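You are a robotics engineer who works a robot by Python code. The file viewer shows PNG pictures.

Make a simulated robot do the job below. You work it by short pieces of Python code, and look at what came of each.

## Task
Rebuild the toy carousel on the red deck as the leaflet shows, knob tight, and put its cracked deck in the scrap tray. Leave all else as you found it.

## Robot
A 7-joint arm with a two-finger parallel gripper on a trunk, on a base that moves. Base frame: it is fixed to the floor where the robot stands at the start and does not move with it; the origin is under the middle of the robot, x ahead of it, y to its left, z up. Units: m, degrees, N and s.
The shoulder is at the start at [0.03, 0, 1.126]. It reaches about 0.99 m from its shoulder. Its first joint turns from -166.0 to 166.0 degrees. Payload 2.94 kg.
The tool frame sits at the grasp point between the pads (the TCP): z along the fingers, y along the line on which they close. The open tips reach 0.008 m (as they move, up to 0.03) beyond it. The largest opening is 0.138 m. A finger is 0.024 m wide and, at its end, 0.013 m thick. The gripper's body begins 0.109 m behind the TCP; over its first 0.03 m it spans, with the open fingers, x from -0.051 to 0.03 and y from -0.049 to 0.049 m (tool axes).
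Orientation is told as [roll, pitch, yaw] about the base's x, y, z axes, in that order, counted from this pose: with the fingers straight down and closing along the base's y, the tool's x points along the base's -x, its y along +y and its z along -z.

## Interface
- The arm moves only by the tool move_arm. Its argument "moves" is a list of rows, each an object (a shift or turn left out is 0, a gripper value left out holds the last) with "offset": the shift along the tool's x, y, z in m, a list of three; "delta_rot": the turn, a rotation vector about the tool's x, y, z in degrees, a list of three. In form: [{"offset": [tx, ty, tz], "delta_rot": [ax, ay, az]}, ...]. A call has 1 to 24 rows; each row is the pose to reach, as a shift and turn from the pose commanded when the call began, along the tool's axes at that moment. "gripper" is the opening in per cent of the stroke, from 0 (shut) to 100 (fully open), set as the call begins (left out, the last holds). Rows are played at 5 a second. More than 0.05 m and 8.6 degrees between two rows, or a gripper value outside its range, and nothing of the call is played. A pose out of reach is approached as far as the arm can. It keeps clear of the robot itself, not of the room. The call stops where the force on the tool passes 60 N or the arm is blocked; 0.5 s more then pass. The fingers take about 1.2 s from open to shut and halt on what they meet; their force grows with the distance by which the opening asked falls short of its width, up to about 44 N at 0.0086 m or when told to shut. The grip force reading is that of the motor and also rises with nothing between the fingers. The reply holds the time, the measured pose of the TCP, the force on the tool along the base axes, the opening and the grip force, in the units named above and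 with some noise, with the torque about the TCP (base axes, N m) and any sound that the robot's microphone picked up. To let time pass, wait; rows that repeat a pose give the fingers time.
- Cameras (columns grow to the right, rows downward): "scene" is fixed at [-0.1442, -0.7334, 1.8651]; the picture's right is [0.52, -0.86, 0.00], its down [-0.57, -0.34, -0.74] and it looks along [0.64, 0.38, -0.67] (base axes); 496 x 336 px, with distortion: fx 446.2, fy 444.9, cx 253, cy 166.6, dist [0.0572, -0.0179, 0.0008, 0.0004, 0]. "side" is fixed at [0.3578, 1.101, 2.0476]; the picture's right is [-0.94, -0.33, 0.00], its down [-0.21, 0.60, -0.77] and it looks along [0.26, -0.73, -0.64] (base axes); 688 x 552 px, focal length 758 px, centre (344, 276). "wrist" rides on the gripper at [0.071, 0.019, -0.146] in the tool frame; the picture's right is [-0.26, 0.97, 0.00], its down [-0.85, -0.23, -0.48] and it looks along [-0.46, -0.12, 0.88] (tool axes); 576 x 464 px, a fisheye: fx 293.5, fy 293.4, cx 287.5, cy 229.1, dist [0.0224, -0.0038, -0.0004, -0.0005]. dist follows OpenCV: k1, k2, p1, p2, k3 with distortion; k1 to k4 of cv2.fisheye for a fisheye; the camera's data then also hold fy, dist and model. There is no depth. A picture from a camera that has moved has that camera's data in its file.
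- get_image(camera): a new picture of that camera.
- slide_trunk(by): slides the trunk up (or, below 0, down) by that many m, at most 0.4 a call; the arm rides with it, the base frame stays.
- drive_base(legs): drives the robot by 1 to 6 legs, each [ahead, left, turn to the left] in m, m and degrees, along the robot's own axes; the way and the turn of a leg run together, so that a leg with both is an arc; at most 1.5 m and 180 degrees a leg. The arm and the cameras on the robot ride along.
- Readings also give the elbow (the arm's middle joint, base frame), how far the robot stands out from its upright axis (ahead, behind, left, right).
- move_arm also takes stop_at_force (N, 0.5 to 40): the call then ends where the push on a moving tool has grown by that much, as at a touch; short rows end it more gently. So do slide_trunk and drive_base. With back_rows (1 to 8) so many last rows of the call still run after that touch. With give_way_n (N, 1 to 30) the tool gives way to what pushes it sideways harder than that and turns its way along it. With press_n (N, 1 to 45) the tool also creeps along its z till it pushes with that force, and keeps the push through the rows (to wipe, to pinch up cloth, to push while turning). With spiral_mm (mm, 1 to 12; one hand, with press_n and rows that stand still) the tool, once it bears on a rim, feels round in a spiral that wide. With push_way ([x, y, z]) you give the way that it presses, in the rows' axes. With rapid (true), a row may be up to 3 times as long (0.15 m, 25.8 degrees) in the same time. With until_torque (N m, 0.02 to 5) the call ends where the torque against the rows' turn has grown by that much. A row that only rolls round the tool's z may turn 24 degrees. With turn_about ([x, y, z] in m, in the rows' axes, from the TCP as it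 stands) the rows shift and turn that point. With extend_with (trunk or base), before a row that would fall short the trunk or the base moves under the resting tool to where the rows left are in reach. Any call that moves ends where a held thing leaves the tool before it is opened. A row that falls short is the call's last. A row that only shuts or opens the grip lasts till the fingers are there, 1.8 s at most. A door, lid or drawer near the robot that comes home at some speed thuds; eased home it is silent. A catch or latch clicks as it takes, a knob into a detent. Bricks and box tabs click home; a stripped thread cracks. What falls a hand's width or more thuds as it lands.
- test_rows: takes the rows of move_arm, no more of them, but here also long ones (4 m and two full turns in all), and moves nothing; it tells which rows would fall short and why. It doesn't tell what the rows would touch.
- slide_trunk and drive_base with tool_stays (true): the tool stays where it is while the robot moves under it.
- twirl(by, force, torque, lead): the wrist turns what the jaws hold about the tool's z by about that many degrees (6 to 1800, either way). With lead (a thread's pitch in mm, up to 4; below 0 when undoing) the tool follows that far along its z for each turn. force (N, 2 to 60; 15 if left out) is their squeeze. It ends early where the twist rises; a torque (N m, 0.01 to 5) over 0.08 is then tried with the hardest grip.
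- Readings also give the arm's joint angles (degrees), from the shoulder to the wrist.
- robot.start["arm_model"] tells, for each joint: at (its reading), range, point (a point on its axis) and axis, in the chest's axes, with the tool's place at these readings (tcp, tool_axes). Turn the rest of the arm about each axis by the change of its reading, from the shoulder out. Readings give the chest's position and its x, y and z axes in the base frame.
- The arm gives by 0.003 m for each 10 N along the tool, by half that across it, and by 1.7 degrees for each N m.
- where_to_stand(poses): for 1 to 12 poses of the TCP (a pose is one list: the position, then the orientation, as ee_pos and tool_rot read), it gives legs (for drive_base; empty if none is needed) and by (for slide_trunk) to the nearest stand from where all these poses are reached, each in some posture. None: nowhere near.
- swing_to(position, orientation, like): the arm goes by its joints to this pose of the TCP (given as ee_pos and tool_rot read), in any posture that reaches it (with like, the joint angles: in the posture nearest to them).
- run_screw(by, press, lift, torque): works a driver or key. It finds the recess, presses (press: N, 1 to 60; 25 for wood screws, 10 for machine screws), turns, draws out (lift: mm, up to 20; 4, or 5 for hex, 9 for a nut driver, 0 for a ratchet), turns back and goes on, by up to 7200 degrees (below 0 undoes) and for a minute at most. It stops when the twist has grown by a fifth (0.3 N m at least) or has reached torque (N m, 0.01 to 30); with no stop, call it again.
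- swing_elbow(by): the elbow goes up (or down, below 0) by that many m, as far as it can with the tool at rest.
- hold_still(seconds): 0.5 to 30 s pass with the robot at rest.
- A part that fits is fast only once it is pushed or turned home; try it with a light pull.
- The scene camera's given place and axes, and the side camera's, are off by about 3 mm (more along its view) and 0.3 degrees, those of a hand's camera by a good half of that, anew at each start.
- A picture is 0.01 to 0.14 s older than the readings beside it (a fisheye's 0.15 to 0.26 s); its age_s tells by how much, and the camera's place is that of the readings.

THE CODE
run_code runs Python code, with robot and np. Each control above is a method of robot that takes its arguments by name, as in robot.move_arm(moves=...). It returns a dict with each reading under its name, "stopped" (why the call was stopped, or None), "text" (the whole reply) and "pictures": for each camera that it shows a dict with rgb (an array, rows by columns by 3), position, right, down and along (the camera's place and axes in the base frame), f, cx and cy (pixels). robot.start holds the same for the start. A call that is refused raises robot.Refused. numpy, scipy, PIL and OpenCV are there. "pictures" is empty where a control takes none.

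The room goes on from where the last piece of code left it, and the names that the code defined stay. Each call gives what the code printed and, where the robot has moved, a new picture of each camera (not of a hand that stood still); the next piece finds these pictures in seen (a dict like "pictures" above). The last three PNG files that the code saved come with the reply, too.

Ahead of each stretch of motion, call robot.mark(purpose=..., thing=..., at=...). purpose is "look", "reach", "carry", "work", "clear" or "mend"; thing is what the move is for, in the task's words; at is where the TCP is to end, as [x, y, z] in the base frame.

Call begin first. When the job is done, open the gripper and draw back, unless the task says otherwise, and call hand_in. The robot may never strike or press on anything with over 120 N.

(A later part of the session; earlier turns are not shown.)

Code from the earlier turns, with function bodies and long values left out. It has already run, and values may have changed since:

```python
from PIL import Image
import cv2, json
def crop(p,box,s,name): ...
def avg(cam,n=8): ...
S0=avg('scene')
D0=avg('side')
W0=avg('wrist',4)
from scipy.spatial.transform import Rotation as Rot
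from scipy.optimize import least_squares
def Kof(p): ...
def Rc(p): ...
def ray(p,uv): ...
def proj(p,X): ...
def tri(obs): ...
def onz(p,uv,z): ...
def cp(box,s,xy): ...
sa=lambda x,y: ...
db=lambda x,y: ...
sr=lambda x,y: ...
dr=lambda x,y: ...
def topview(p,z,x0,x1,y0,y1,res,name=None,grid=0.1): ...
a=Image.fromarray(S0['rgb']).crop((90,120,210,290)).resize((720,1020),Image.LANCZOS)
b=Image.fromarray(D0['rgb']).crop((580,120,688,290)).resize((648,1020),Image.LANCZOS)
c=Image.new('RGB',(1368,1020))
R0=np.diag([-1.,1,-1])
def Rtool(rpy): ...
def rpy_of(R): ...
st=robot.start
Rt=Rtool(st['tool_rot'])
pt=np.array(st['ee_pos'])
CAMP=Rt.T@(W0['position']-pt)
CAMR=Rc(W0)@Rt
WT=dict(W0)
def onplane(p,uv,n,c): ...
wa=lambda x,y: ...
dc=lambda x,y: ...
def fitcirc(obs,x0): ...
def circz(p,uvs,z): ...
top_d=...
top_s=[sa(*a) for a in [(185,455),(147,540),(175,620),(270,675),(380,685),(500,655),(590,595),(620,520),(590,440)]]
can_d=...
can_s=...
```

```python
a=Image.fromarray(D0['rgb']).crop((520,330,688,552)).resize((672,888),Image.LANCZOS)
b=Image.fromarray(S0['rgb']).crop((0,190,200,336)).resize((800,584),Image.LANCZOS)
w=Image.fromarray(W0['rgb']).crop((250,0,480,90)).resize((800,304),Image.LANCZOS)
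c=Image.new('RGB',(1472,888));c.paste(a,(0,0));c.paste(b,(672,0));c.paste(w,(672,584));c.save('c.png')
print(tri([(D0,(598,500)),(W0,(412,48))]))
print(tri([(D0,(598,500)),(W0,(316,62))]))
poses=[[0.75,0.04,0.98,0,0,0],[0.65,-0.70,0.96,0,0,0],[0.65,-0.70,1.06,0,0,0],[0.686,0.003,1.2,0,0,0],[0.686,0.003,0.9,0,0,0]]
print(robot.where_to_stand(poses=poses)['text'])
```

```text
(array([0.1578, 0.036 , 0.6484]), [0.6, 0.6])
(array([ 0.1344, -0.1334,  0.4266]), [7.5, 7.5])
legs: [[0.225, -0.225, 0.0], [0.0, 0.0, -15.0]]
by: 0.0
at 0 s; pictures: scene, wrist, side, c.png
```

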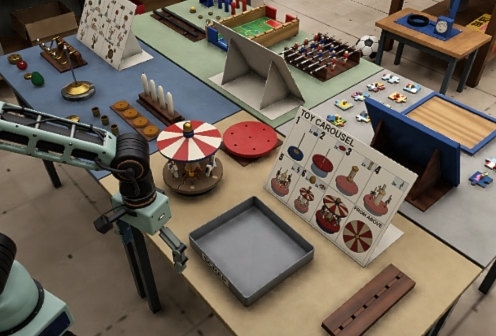

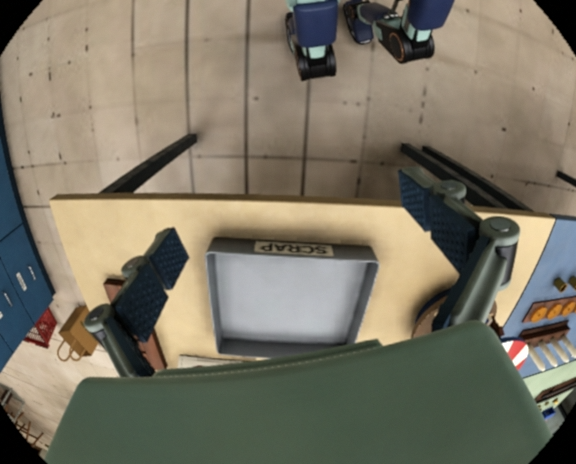

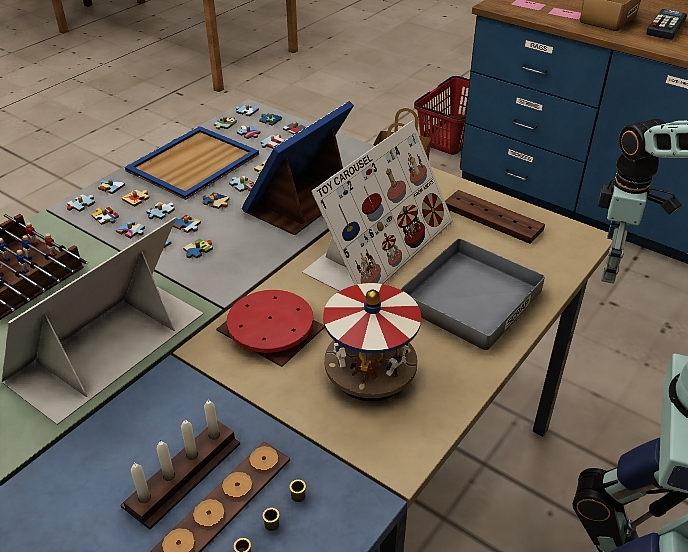

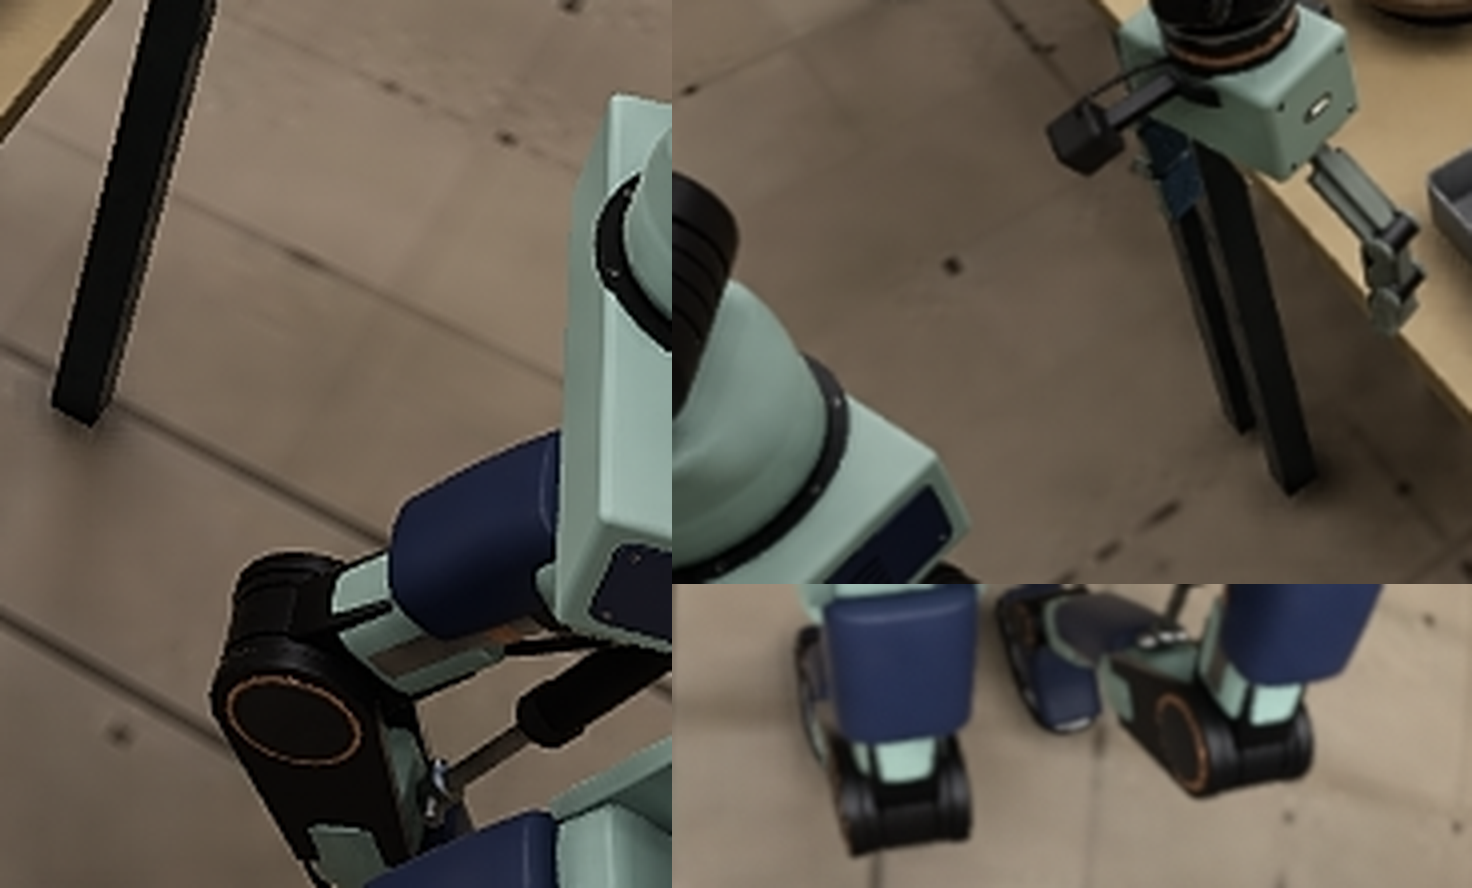

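```python
r=robot.get_image(camera='wrist'); print(r.keys())
pp=np.array([robot.get_image(camera='wrist')['pictures']['wrist']['position'] for i in range(6)]); print(pp.mean(0),pp.std(0))
AM=robot.start['arm_model']
def fk(q,allp=False):
    R=np.eye(3);t=np.zeros(3);pts=[]
    for i in range(7):
        a=np.array(AM['axis'][i]);a=a/np.linalg.norm(a);p=np.array(AM['point'][i])
        pts.append(R@p+t)
        Ri=Rot.from_rotvec(a*np.radians(q[i]-AM['at'][i])).as_matrix()
        t=t+R@(p-Ri@p);R=R@Ri
    P=R@np.array(AM['tcp'])+t; Rr=R@np.array(AM['tool_axes']).T
    return (P,Rr,np.array(pts)) if allp else (P,Rr)
LO=np.array(AM['range'])[:,0];HI=np.array(AM['range'])[:,1]
def ik(P,R,chest,head,q0,w=2e-5):
    Rh=Rot.from_euler('z',head,degrees=True).as_matrix(); Pc=Rh.T@(np.array(P)-chest); Rc_=Rh.T@R
    def f(q):
        p,r=fk(q); return np.r_[p-Pc,.3*Rot.from_matrix(r@Rc_.T).as_rotvec(),w*(q-q0)]
    s=least_squares(f,np.clip(q0,LO+.1,HI-.1),bounds=(LO,HI)); return s.x,np.linalg.norm(s.fun[:6])
def Rdown(yaw): return Rtool([0,0,yaw])
def Rside(head,tilt,up=1):
    h=np.radians(head);t=np.radians(tilt)
    z=np.array([np.cos(h)*np.cos(t),np.sin(h)*np.cos(t),-np.sin(t)]); y=up*np.array([np.cos(h)*np.sin(t),np.sin(h)*np.sin(t),np.cos(t)])
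    return np.c_[np.cross(y,z),y,z]
TH=np.radians(-17.5); U=np.array([np.cos(TH),np.sin(TH),0]); V=np.array([-np.sin(TH),np.cos(TH),0]); Z=np.array([0,0,1.])
def T(u,v,z): return u*U+v*V+z*Z
def uv_(p): return np.array([p@U,p@V,p[2]])
ch=T(.21,-.19,1.126); print(ch)
q0=np.array(AM['at'])
for nm,P_,R_ in [('knob',[.686,.003,1.07],Rdown(0)),('high',[.686,.003,1.17],Rdown(0)),('far horse',[.75,.035,1.06],Rdown(0)),('rack',[.65,-.70,1.03],Rdown(-17)),('canopy',T(.5,-.36,.88),Rdown(-17)),('column',T(.6,.375,.96),Rdown(0)),('knob down',T(.5,.36,.86),Rdown(0)),
  ('deck',[.58,.0,.862],Rside(0,7)),('deck',[.58,.0,.862],Rside(0,7,-1)),('deck up',[.58,.0,1.07],Rside(0,0)),('red',[.85,-.083,.855],Rside(15,15)),('red',[.85,-.083,.855],Rside(15,15,-1)),('tray',T(.52,-.11,.9),Rside(-17,30))]:
    q,e=ik(P_,R_,ch,-17.5,np.array([0,20,0,90,0,30,0.])); print(nm,q.round(0),round(e,4))
```

```text
dict_keys(['stopped', 'text', 'taken', 'pictures'])
[ 0.1779 -0.2203  1.2265] [0. 0. 0.]
[ 0.1431 -0.2444  1.126 ]
knob [-39.  34.   8.  72.  -5.  74.  30.] 0.0
high [-40.  33.   8.  57.  -4.  90.  29.] 0.0
far horse [-42.  49.   4.  47.  -3.  84.  28.] 0.0
rack [ 25.  52.  -1.  47.   1.  81. -26.] 0.0
canopy [ 31.  17.  -2. 139.   2.  23. -35.] 0.0
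column [-56.  58.   3.  47.  -3.  75.  41.] 0.0
knob down [-63.  53.   3.  74.  -3.  53.  49.] 0.0
deck [ -47.   73.   28.  129.   41. -115.   82.] 0.0
deck [ -71.   66.    7.  129. -123.   96.   99.] 0.0
deck up [-56.  34.  24. 143.  58. -98.  78.] 0.0
red [  2.  73.  39. 106.  -8. -61.  53.] 0.0
red [-47.  65. -19. 106.   2. -64. -73.] 0.0
tray [-57.  64.  14. 147.  74. -89. 111.] 0.1099
at 0 s; pictures: none, as the robot has not moved
```

```python
from scipy.spatial.transform import Slerp
LAST=dict(robot.start); LOG=[]; DB={}
def upd(r):
    global LAST
    if 'ee_pos' in r: LAST=r; LOG.append({k:v for k,v in r.items() if k not in('pictures','text')})
    return r
def pose(): return np.array(LAST['ee_pos'],float),Rtool(LAST['tool_rot'])
def show(r=None):
    r=r or LAST
    print('t',r['time'],'pos',r['ee_pos'],'rot',r['tool_rot'],'F',r['force'],'M',r['moment'],'w',r['grip_width'],'gf',r['grip_force'],'q',r['joint angles'],'stop',r['stopped'])
    ex=[l for l in r['text'].split('\n') if not any(l.startswith(k) for k in('time','ee_pos','tool_rot','force','moment','grip_','joint','elbow','trunk','robot x','stands','chest'))]
    if ex: print('   ',ex)
CMD=None
def cmdpose(): return CMD if CMD is not None else pose()
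def plan(wps,start=None,step=.04,astep=8.,blend=.04,ease=True):
    p0,Ra=start or cmdpose()
    Ps=[p0]+[np.array(w[0],float) for w in wps]; Rs=[Ra]
    for w in wps: Rs.append(w[1] if w[1] is not None else Rs[-1])
    dp=[];dq=[]
    for i in range(len(Ps)-1):
        rv=Rot.from_matrix(Rs[i].T@Rs[i+1]).as_rotvec()
        L=max(np.linalg.norm(Ps[i+1]-Ps[i])/step,np.degrees(np.linalg.norm(rv))/astep,1e-3); n=max(2,int(L*20))
        for s in np.linspace(0,1,n,endpoint=False):
            dp.append(Ps[i]+(Ps[i+1]-Ps[i])*s); dq.append(Rot.from_matrix(Rs[i]@Rot.from_rotvec(rv*s).as_matrix()).as_quat())
    dp.append(Ps[-1]); dq.append(Rot.from_matrix(Rs[-1]).as_quat()); dp=np.array(dp);dq=np.array(dq)
    for i in range(1,len(dq)):
        if dq[i]@dq[i-1]<0:dq[i]*=-1
    k=int(blend/step*20)
    if k>0 and len(wps)>1:
        def sm(a):
            b=np.r_[[a[0]]*(2*k),a,[a[-1]]*(2*k)]; ker=np.hanning(2*k+1);ker/=ker.sum()
            return np.array([np.convolve(b[:,j],ker,'valid') for j in range(a.shape[1])]).T
        dp=sm(dp);dq=sm(dq)
    rr=Rot.from_quat(dq)
    ds=np.maximum(np.linalg.norm(np.diff(dp,axis=0),axis=1)/step,np.degrees((rr[:-1].inv()*rr[1:]).magnitude())/astep)
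    s=np.r_[0,np.cumsum(ds+1e-9)];L=s[-1]
    if ease:
        n=1
        while True:
            w=np.minimum(1,np.minimum(np.arange(1,n+1),np.arange(n,0,-1))/2.2)
            if w.sum()>=L:break
            n+=1
    else: n=max(1,int(np.ceil(L)));w=np.ones(n)
    t=np.cumsum(w)/w.sum()*L
    out=[]
    for x in t:
        p=np.array([np.interp(x,s,dp[:,j]) for j in range(3)]);q=np.array([np.interp(x,s,dq[:,j]) for j in range(4)])
        out.append((p,Rot.from_quat(q).as_matrix()))
    return out
def torows(seq,start):
    p0,Ra=start
    return [{'offset':[float(x) for x in Ra.T@(p-p0)],'delta_rot':[float(x) for x in np.degrees(Rot.from_matrix(Ra.T@R).as_rotvec())]} for p,R in seq]
def run(seq,gripper=None,start=None,**kw):
    global CMD
    start=start or cmdpose()
    nch=int(np.ceil(len(seq)/24)); sz=int(np.ceil(len(seq)/nch))
    for i in range(0,len(seq),sz):
        part=seq[i:i+sz]; a=dict(kw)
        if gripper is not None and i==0:a['gripper']=float(gripper)
        r=upd(robot.move_arm(moves=torows(part,start),**a))
        if r['stopped'] or 'press_n' in kw or 'give_way_n' in kw: CMD=None; 
        else: CMD=part[-1]
        if r['stopped']: break
        start=part[-1]
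    return r
def go(wps,gripper=None,step=.04,astep=8.,blend=.04,ease=True,hold=0,**kw):
    st=cmdpose(); seq=plan(wps,st,step,astep,blend,ease); seq+= [seq[-1]]*hold
    r=run(seq,gripper,st,**kw); show(r); return r
def test(wps,**k):
    st=cmdpose(); p0,Ra=st; Rl=Ra;seq=[]
    for p,R in wps:
        Rl=R if R is not None else Rl; seq.append((np.array(p,float),Rl))
    print(robot.test_rows(moves=torows(seq,st))['text'])
def g(w): return float(np.clip(w/.138*100,0,100))
def snap(name,n=4,cams=('wrist',)):
    for c in cams:
        robot.get_image(camera=c)
        q=avg(c,n); q['tcp']=pose(); q['cmd']=CMD; q['w']=LAST['grip_width']; DB[name+'_'+c[:2]]=q
    return DB[name+'_'+cams[0][:2]]
DB['start_wr']=W0; W0['tcp']=pose()
th=np.radians(-17.3); d=np.array([.1436,-.242]); a=Rot.from_euler('z',-th/2+np.radians(.2)).as_matrix()[:2,:2]@d/np.sinc(th/2/np.pi)
robot.mark(purpose='reach',thing='carousel knob',at=[.686,.003,1.065])
r=upd(robot.drive_base(legs=[[float(a[0]),float(a[1]),-17.3]])); print(r['text'])
if not r['stopped']:
    go([([.60,-.11,1.135],Rdown(-17.5))],gripper=g(.06))
    p=snap('k1'); crop(p,(0,0,576,464),2,'a.png')
    print(p['tcp'][1].T@(p['position']-p['tcp'][0]))
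```

```text
time: 2.6
ee_pos: [0.3166, -0.5427, 1.0813]
tool_rot: [0.0, 0.0, -17.2]
force: [1.4, -0.1, 0.9]
moment: [-0.02, 0.01, -0.01]
grip_width: 0.1379
grip_force: 0.1
joint angles: [51.2, -5.6, 3.5, 123.5, 0.4, 62.0, -47.9]
elbow: [0.1769, -0.2516, 1.4881]
trunk travel left (down, up): [-0.346, 0.107]
robot x, y, heading: [0.1485, -0.2417, -16.7]
stands out: [0.3, 0.283, 0.283, 0.332]
chest position: [0.1489, -0.2412, 1.1253]
chest axes: [[0.9554, -0.2954, 0.0002], [0.2954, 0.9554, -0.0002], [-0.0002, 0.0002, 1.0]]
t 7.4 pos [0.5998, -0.1108, 1.1364] rot [0.1, 0.1, -17.7] F [0.9, -0.3, -0.5] M [0.03, -0.02, -0.01] w 0.0596 gf 0.1 q [-30.2, 10.7, 6.1, 95.7, -1.0, 73.6, 36.9] stop None
[ 0.0701  0.0213 -0.1455]
at 7 s; pictures: scene, wrist, side, a.png
```

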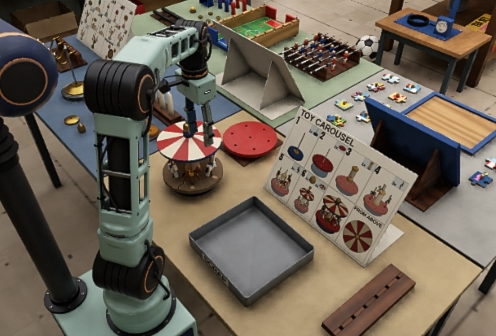

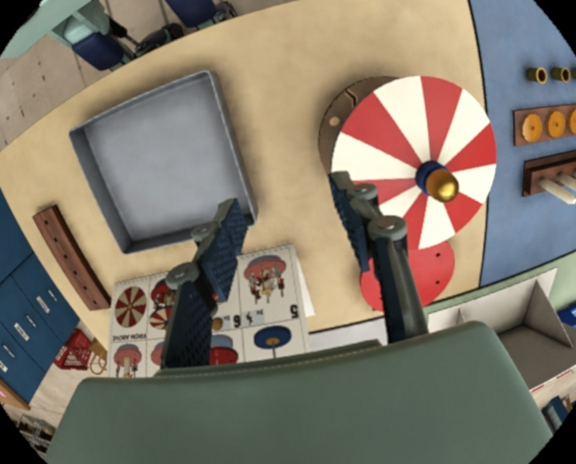

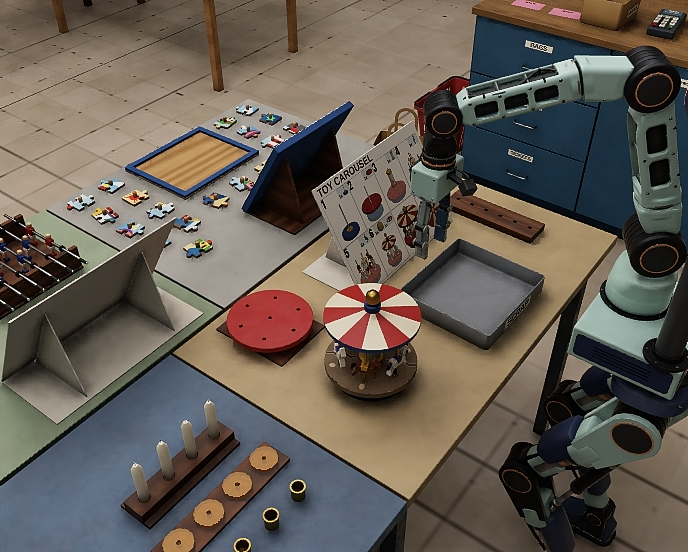

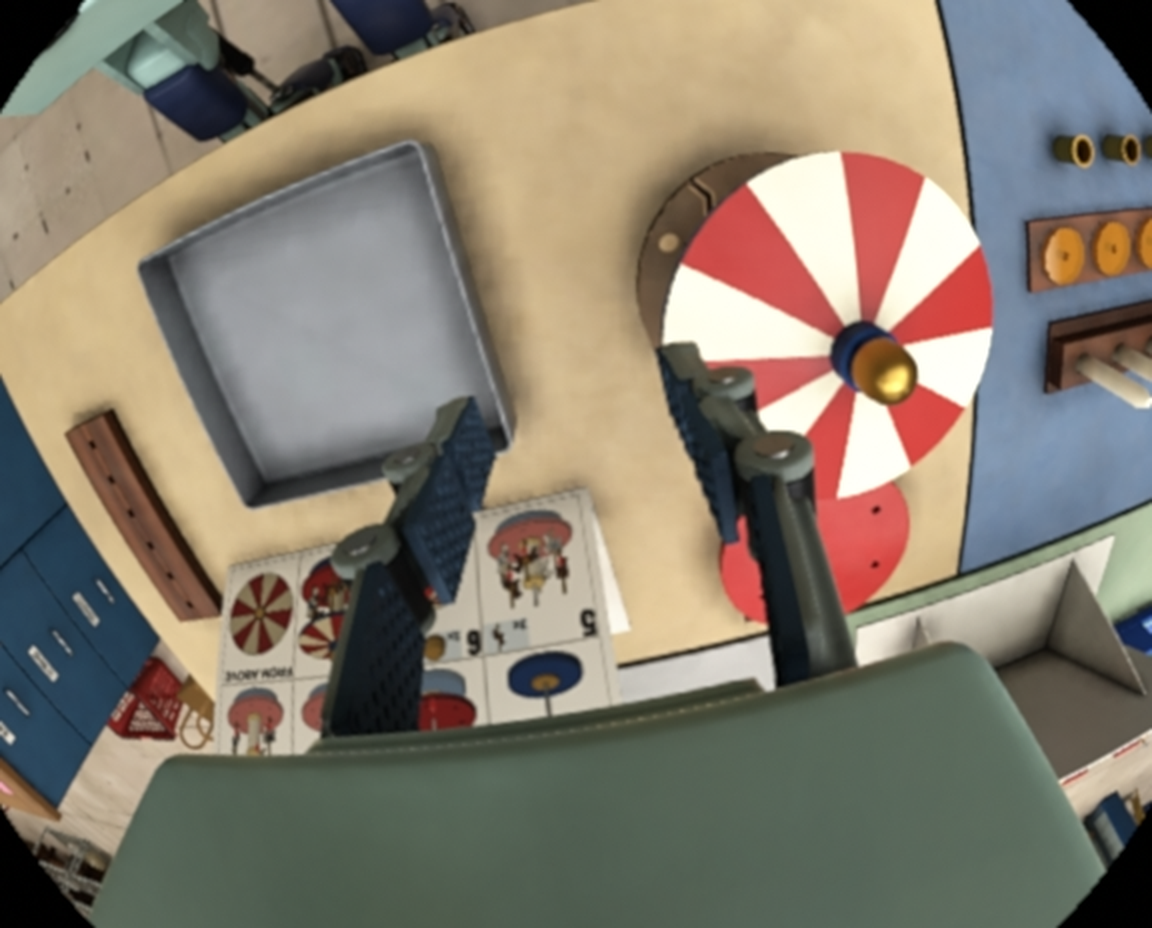

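```python
p=snap('k1',10,('wrist','side','scene'))
print('cmd',CMD[0],rpy_of(CMD[1]))
Rt_=Rc(p).T@CAMR; print('R from cam',rpy_of(Rt_), 'tcp from cam',p['position']-Rt_@np.array([.071,.019,-.146]))
for k,v in seen.items():
    if k=='wrist': print(v['position'],p['position'])
im=Image.fromarray(p['rgb']).crop((100,235,320,385)).rotate(180).resize((1320,900),Image.LANCZOS); im.save('a.png')
crop(p,(310,65,510,265),6,'b.png')
```

```text
cmd [ 0.6   -0.11   1.135] [  0.    0.  -17.5]
R from cam [  0.0826   0.0254 -17.5948] tcp from cam [ 0.6016 -0.1088  1.136 ]
[ 0.5397 -0.0695  1.2821] [ 0.5397 -0.0695  1.2821]
at 7 s; pictures: a.png, b.png
```

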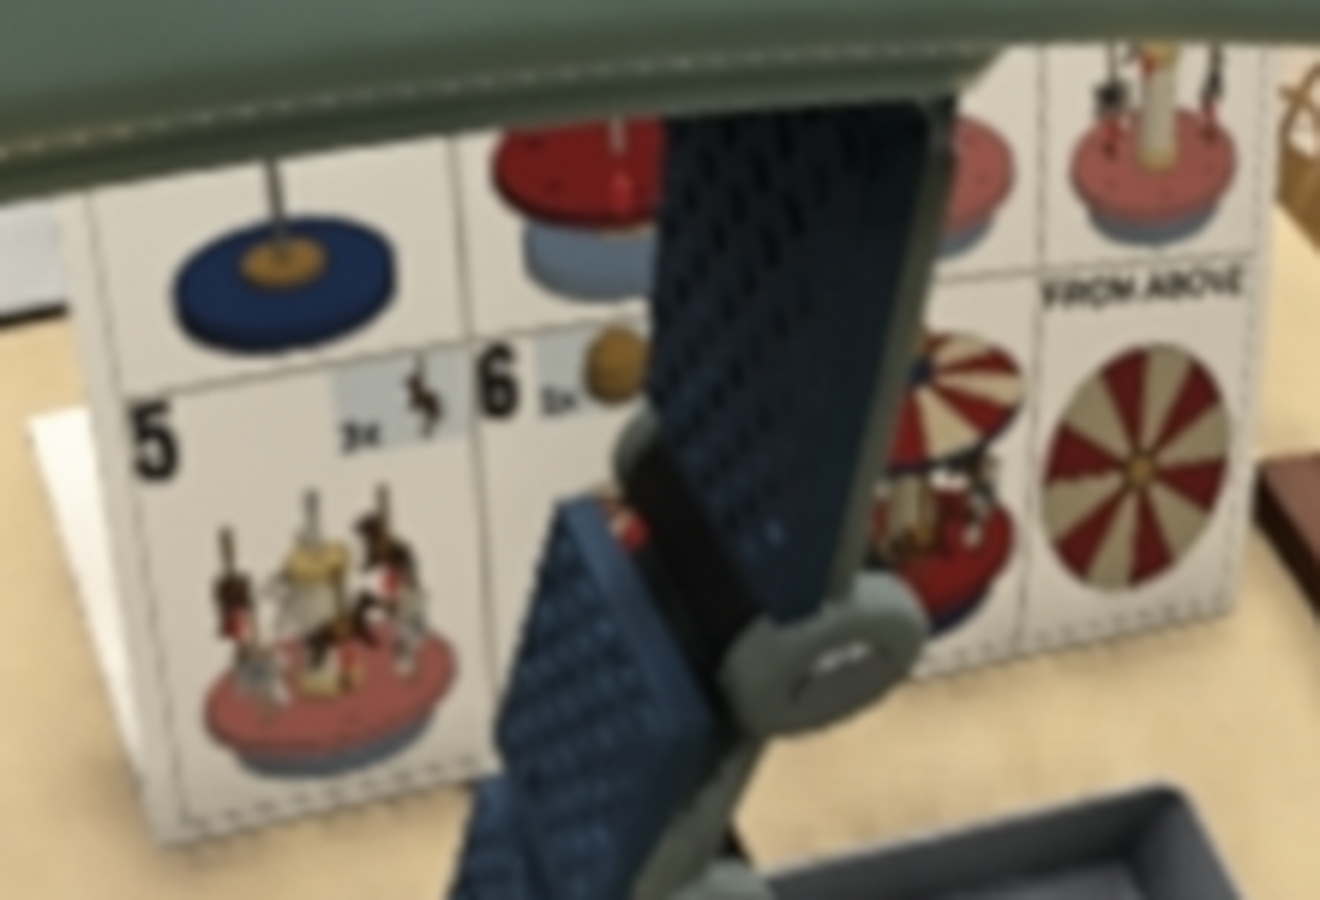

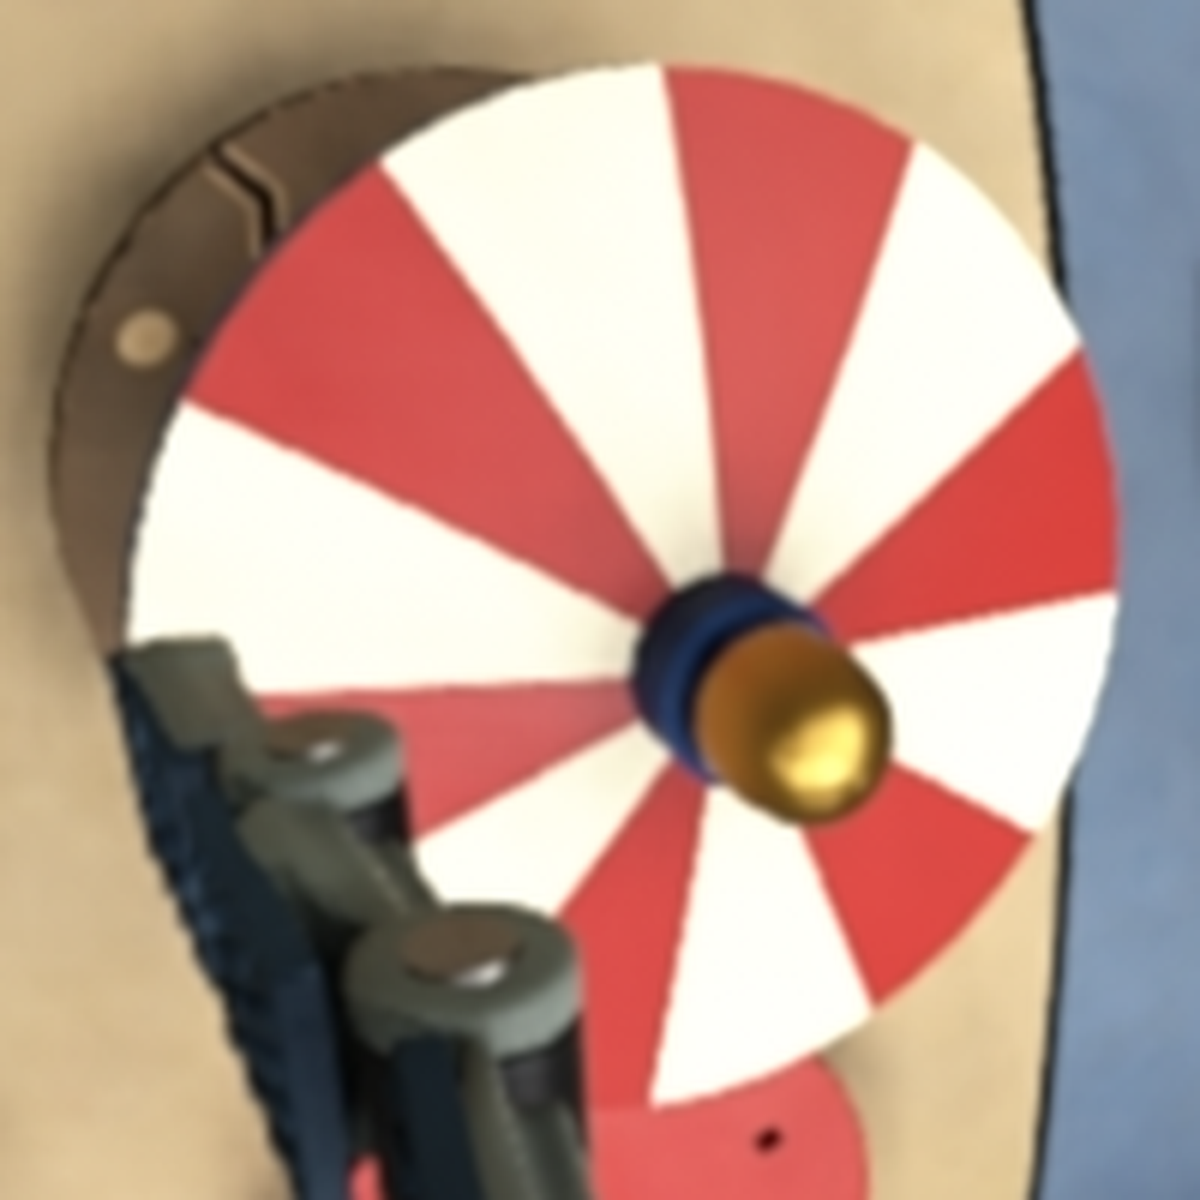

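```python
K1=DB['k1_wr']; wb=lambda x,y:cp((310,65),6,(x,y))
can_w=[wb(*a) for a in [(186,400),(381,160),(662,65),(915,142),(1081,347),(1117,592),(1033,836),(874,1008),(651,1107)]]
for z in(.995,1.0,1.005): print(z,circz(K1,can_w,z))
print('FK',np.array(LAST['chest position'])+np.array(LAST['chest axes']).T@fk(LAST['joint angles'])[0])
robot.mark(purpose='reach',thing='carousel knob',at=[.686,.003,1.062])
go([([.686,.003,1.115],None)])
p=snap('k2',6); crop(p,(140,60,440,330),4,'a.png')
print('FK',np.array(LAST['chest position'])+np.array(LAST['chest axes']).T@fk(LAST['joint angles'])[0],LAST['chest position'])
Rt_=Rc(p).T@CAMR; print('R from cam',rpy_of(Rt_), 'tcp from cam',p['position']-Rt_@np.array([.071,.019,-.146]))
```

```text
0.995 (array([0.6885, 0.0083, 0.1009]), np.float64(0.0006686628839897291))
1.0 (array([0.6859, 0.007 , 0.0991]), np.float64(0.000657017762531853))
1.005 (array([0.6833, 0.0056, 0.0974]), np.float64(0.0006453726408855998))
FK [ 0.6013 -0.1097  1.1358]
t 8.9 pos [0.6844, 0.0023, 1.117] rot [0.1, 0.1, -17.6] F [0.1, -0.6, -0.1] M [0.02, -0.01, 0.01] w 0.0596 gf 0.0 q [-38.6, 31.6, 8.3, 68.4, -4.3, 80.3, 46.8] stop None
FK [0.686  0.003  1.1175] [0.1496, -0.2415, 1.126]
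R from cam [  0.1483   0.0968 -17.4801] tcp from cam [0.6851 0.0031 1.1182]
at 9 s; pictures: scene, wrist, side, a.png
```

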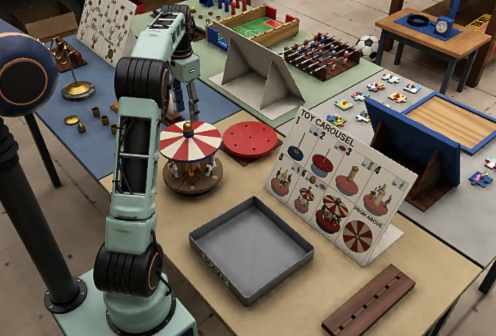

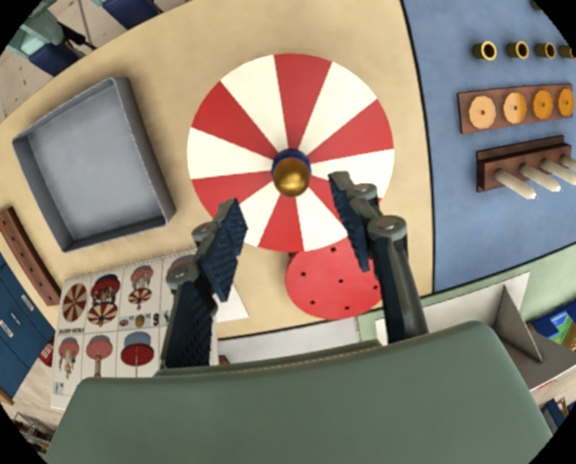

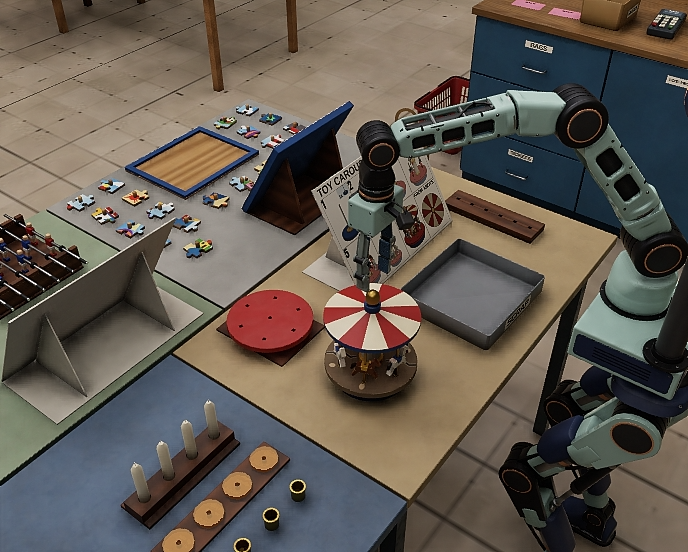

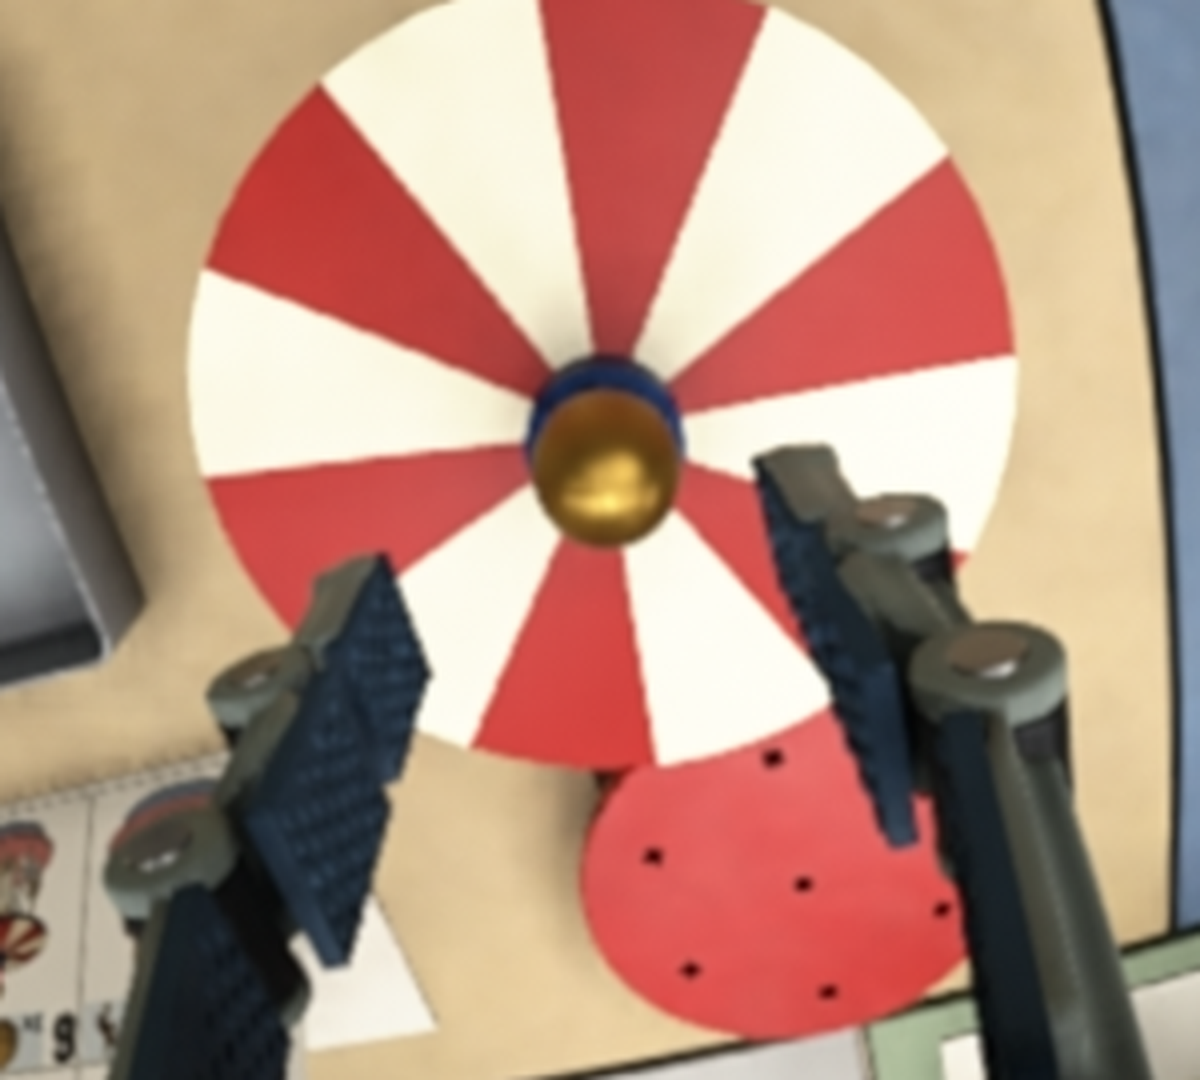

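```python
K2=DB['k2_wr']; wc=lambda x,y:cp((140,60),4,(x,y))
can_w2=[wc(*a) for a in [(204,479),(205,268),(321,82),(767,7),(949,156),(1016,354),(969,552),(657,766),(472,747)]]
for z in(.995,1.0,1.005): print(z,circz(K2,can_w2,z))
for a,b in zip([can_w[0],can_w[1],can_w[3],can_w[4],can_w[5],can_w[6],can_w[8]],[can_w2[1],can_w2[2],can_w2[3],can_w2[4],can_w2[5],can_w2[6],can_w2[7]]): print(tri([(K1,a),(K2,b)]))
def overlay(p,box,s,circles=(),pts=(),lines=(),name='a.png',gain=1):
    im=Image.fromarray(np.clip(255*(p['rgb']/255.)**(1/gain),0,255).astype(np.uint8)).crop(box); im=np.array(im.resize((int(im.width*s),int(im.height*s)),Image.BICUBIC))
    f=lambda X:((proj(p,np.array(X,float).reshape(-1,3))-box[:2]+.5)*s-.5)
    for c in circles:
        a=np.linspace(0,2*np.pi,c[4] if len(c)>4 else 48,endpoint=False); 
        for q in f(np.c_[c[0]+c[3]*np.cos(a),c[1]+c[3]*np.sin(a),np.full(len(a),c[2])]): cv2.circle(im,tuple(int(round(v)) for v in q),1,(0,255,0),-1)
    for X in pts:
        q=f(X)[0]; cv2.drawMarker(im,tuple(int(round(v)) for v in q),(0,255,255),cv2.MARKER_CROSS,11,1)
    for A,B in lines:
        q=f(np.linspace(A,B,20)); cv2.polylines(im,[q.round().astype(np.int32)],False,(255,0,255),1)
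    if name: Image.fromarray(im).save(name)
    return im
cx,cy=.686,.0065
cs=[(cx,cy,1.015,.017,24),(cx,cy,1.028,.017,24),(cx,cy,1.03,.015,24),(cx,cy,1.048,.015,24)]
i1=overlay(K1,(405,150,470,215),10,cs,[[cx,cy,1.063]],name=None,gain=1.5); i2=overlay(K2,(260,140,325,205),10,cs,[[cx,cy,1.063]],name=None,gain=1.5)
Image.fromarray(np.hstack([i1,i2])).save('a.png')
for nm,xy,x in [('L tip +x',(383,553),.012),('L tip -x',(431,675),-.012),('R tip +x',(753,460),.012),('R tip outer',(830,447),.012),('R j1',(893,513),.012),('R j2',(988,655),.013),('L j1',(255,680),.012),('L j2',(160,850),.013)]:
    print(nm,onplane(WT,wc(*xy),[1,0,0],x))
crop(D0,(355,280,392,320),20,'b.png')
```

```text
0.995 (array([0.6862, 0.0058, 0.1002]), np.float64(0.00043315912414855495))
1.0 (array([0.685 , 0.0064, 0.0984]), np.float64(0.00042511979358188234))
1.005 (array([0.6838, 0.0071, 0.0965]), np.float64(0.00041708046319702263))
(array([ 0.6054, -0.0508,  1.0007]), [0.0, 0.0])
(array([ 0.5873, -0.0039,  1.001 ]), [0.1, 0.1])
(array([0.6263, 0.0848, 1.0033]), [0.0, 0.0])
(array([0.6742, 0.1031, 1.0046]), [0.1, 0.1])
(array([0.7231, 0.0959, 1.004 ]), [0.4, 0.4])
(array([0.7642, 0.0639, 1.0014]), [0.9, 0.9])
(array([ 0.774 , -0.0337,  1.0028]), [0.6, 0.6])
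L tip +x [ 0.012  -0.0336  0.0309]
L tip -x [-0.012  -0.0335  0.032 ]
R tip +x [0.012  0.0277 0.0296]
R tip outer [0.012  0.0397 0.0271]
R j1 [ 0.012   0.0423 -0.0037]
R j2 [ 0.013   0.0422 -0.0459]
L j1 [ 0.012  -0.0464 -0.0062]
L j2 [ 0.013  -0.0468 -0.0467]
at 9 s; pictures: a.png, b.png
```

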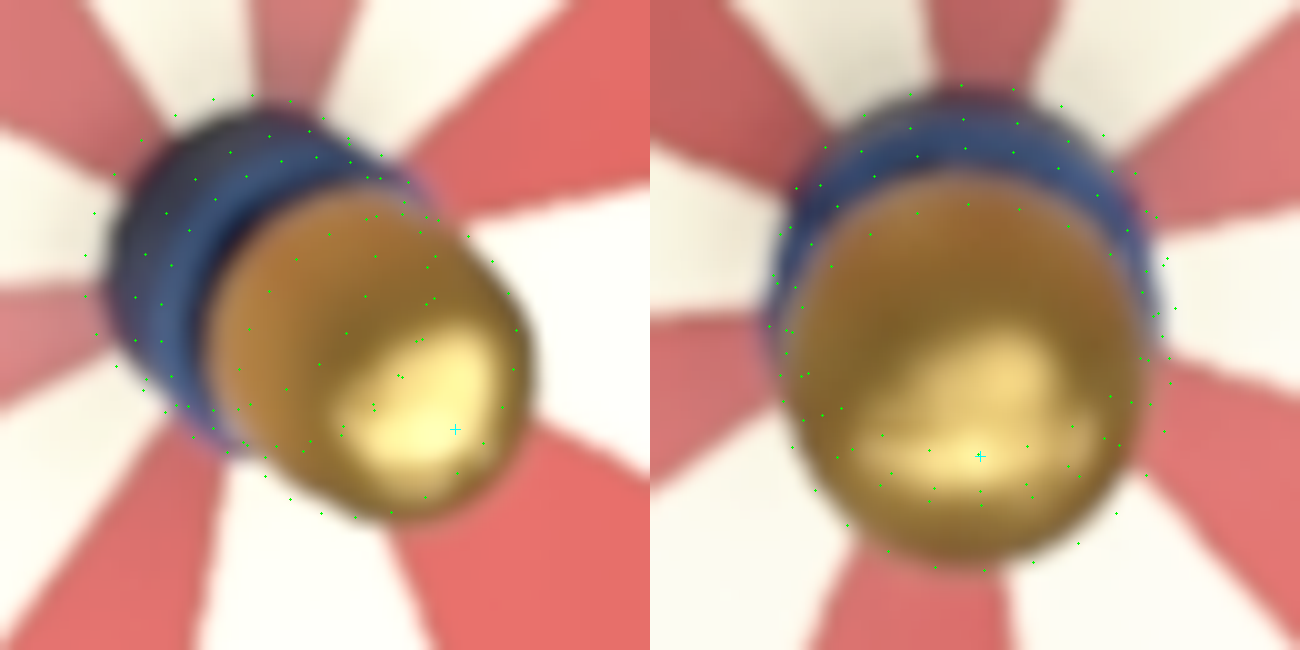

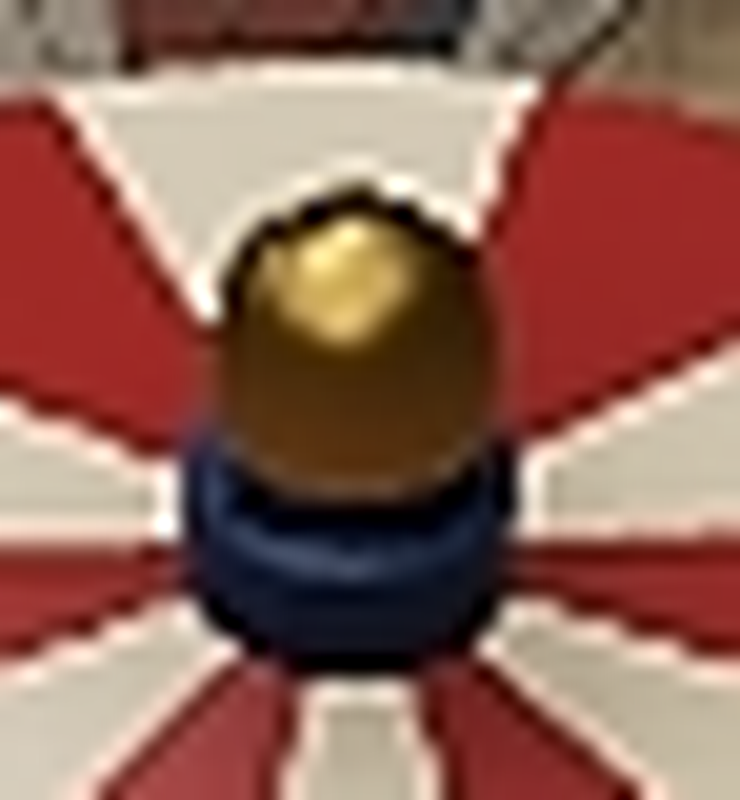

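```python
go([([.687,.007,1.10],None),([.687,.007,1.0635],None)],gripper=g(.045),step=.025,blend=.01)
p=snap('k3',4); 
r=run([CMD],gripper=g(.018)); show()
p2=snap('k4',4)
i1=overlay(p,(200,130,380,310),3.5,name=None,gain=1.4); i2=overlay(p2,(200,130,380,310),3.5,name=None,gain=1.4)
Image.fromarray(np.hstack([i1,i2])).save('a.png')
```

```text
t 10.1 pos [0.6852, 0.0059, 1.0642] rot [0.1, 0.0, -17.7] F [0.3, -0.8, -0.4] M [0.0, -0.03, 0.02] w 0.0443 gf 0.2 q [-38.8, 33.2, 8.1, 74.3, -4.5, 72.7, 47.4] stop None
t 10.8 pos [0.6868, 0.0066, 1.0661] rot [0.2, 0.0, -17.6] F [0.9, 1.7, 0.0] M [0.06, -0.01, 0.0] w 0.0296 gf 43.6 q [-38.7, 33.2, 8.1, 74.4, -4.5, 72.6, 47.3] stop None
    ['mean force: [0.69, 1.13, -0.06]']
at 11 s; pictures: scene, wrist, side, a.png
```

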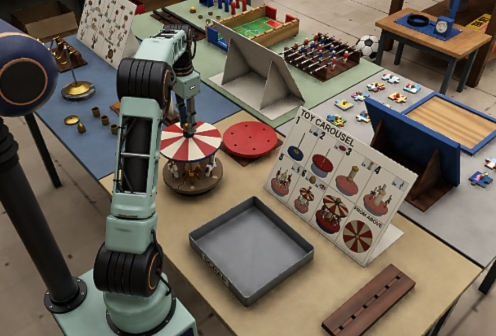

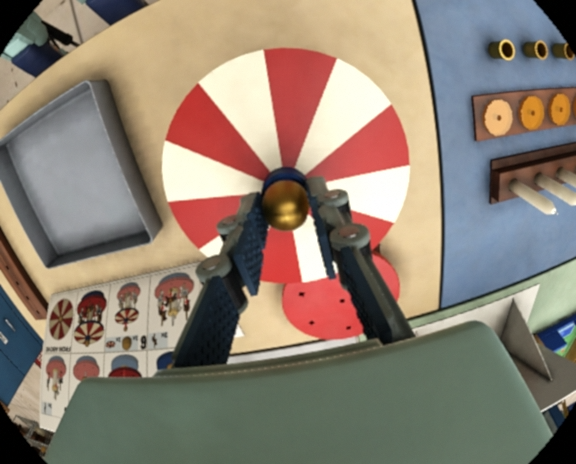

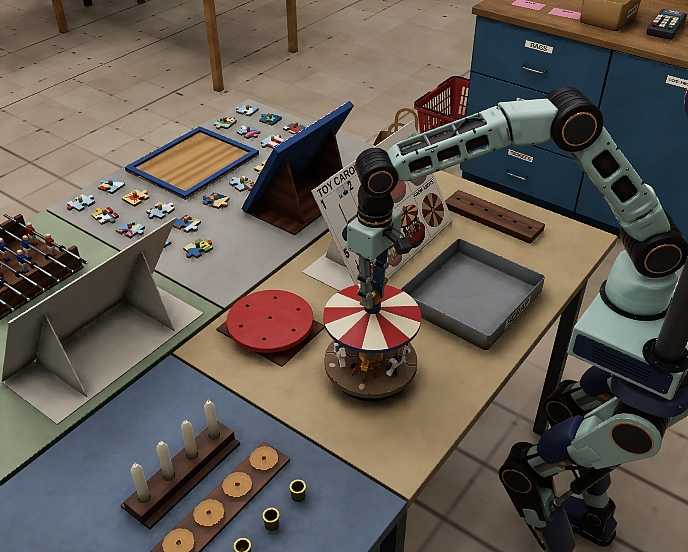

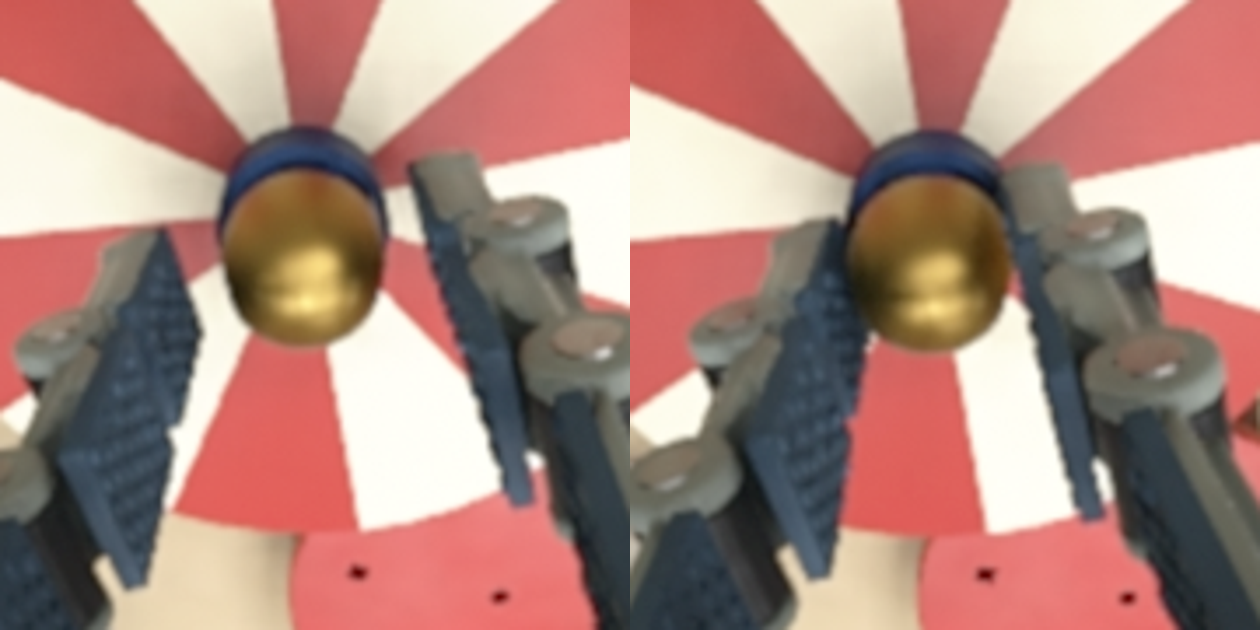

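```python
robot.mark(purpose='work',thing='carousel knob',at=[.687,.007,1.066])
go([([.687,.0073,1.0638],Rdown(72.5))],until_torque=.9)
p=snap('k5',4,('wrist','side'))
crop(DB['k5_si'],(310,260,440,410),6,'a.png')
```

```text
t 13.7 pos [0.6853, 0.008, 1.065] rot [0.0, -0.3, 72.6] F [-2.0, 2.9, 0.9] M [0.13, 0.11, -0.03] w 0.0291 gf 43.6 q [-27.8, 35.3, 26.1, 74.2, -15.1, 73.7, -35.9] stop None
at 14 s; pictures: scene, wrist, side, a.png
```

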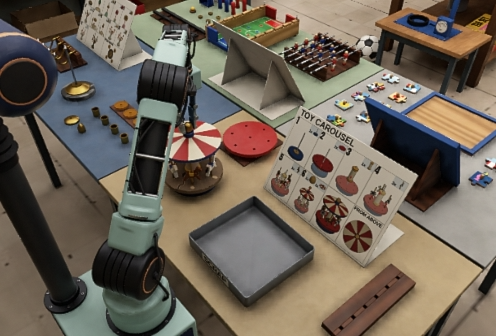

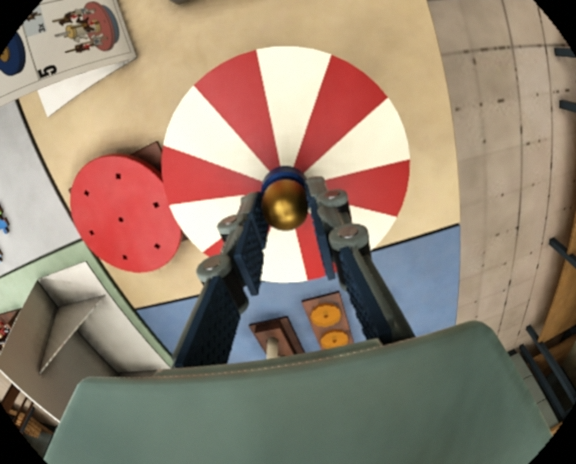

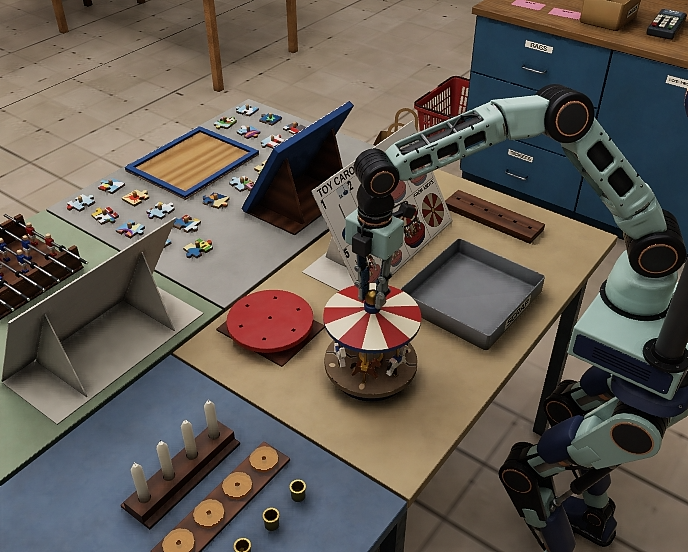

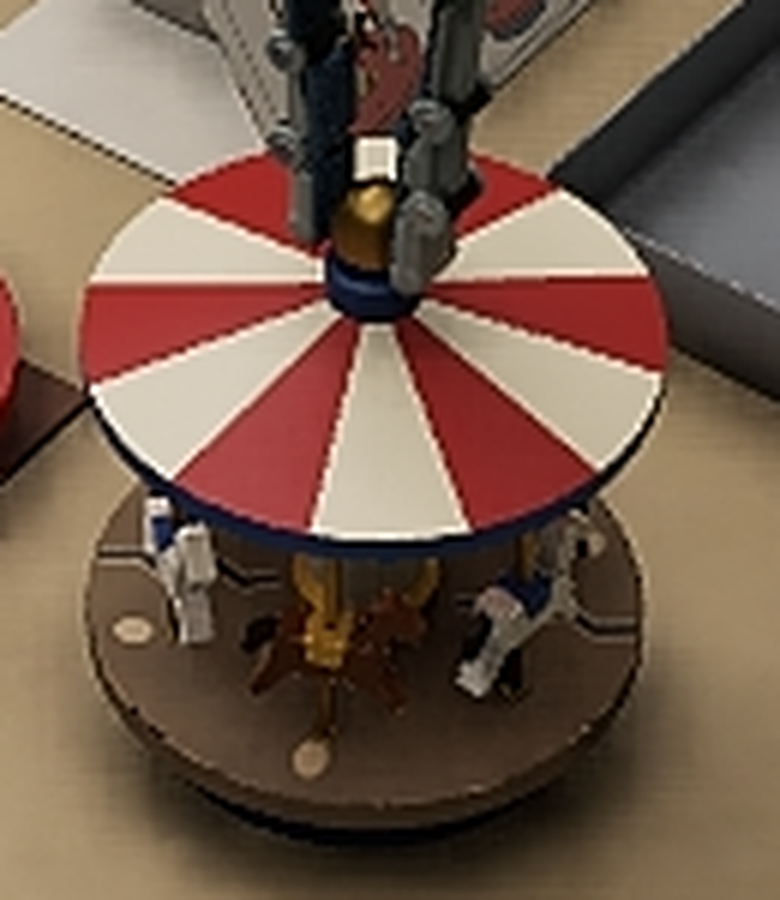

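```python
KC=CMD
r=upd(robot.twirl(by=-1080,force=15,lead=-2.0)); CMD=None; show(); print(r['text'])
p=snap('k6',4,('wrist','side'))
crop(DB['k6_si'],(340,260,410,330),12,'a.png')
```

```text
t 85.7 pos [0.6858, 0.0052, 1.071] rot [0.9, -0.1, -157.7] F [0.3, -0.1, 0.0] M [0.02, 0.02, -0.01] w 0.0446 gf 0.1 q [-16.8, 40.5, 47.5, 73.4, -30.1, 78.7, -156.4] stop None
    ['mean force: [-0.22, 0.2, 0.08]', 'fingers rolled: -1030.0', 'strokes: 7']
time: 85.7
ee_pos: [0.6858, 0.0052, 1.071]
tool_rot: [0.9, -0.1, -157.7]
force: [0.3, -0.1, 0.0]
mean force: [-0.22, 0.2, 0.08]
moment: [0.02, 0.02, -0.01]
grip_width: 0.0446
grip_force: 0.1
joint angles: [-16.8, 40.5, 47.5, 73.4, -30.1, 78.7, -156.4]
elbow: [0.4303, -0.2276, 1.3838]
trunk travel left (down, up): [-0.346, 0.107]
robot x, y, heading: [0.1487, -0.2421, -16.7]
stands out: [0.528, 0.283, 0.454, 0.283]
chest position: [0.1496, -0.2415, 1.126]
chest axes: [[0.9553, -0.2956, 0.0], [0.2956, 0.9553, 0.0], [0.0, 0.0, 1.0]]
fingers rolled: -1030.0
strokes: 7
at 86 s; pictures: scene, wrist, side, a.png
```

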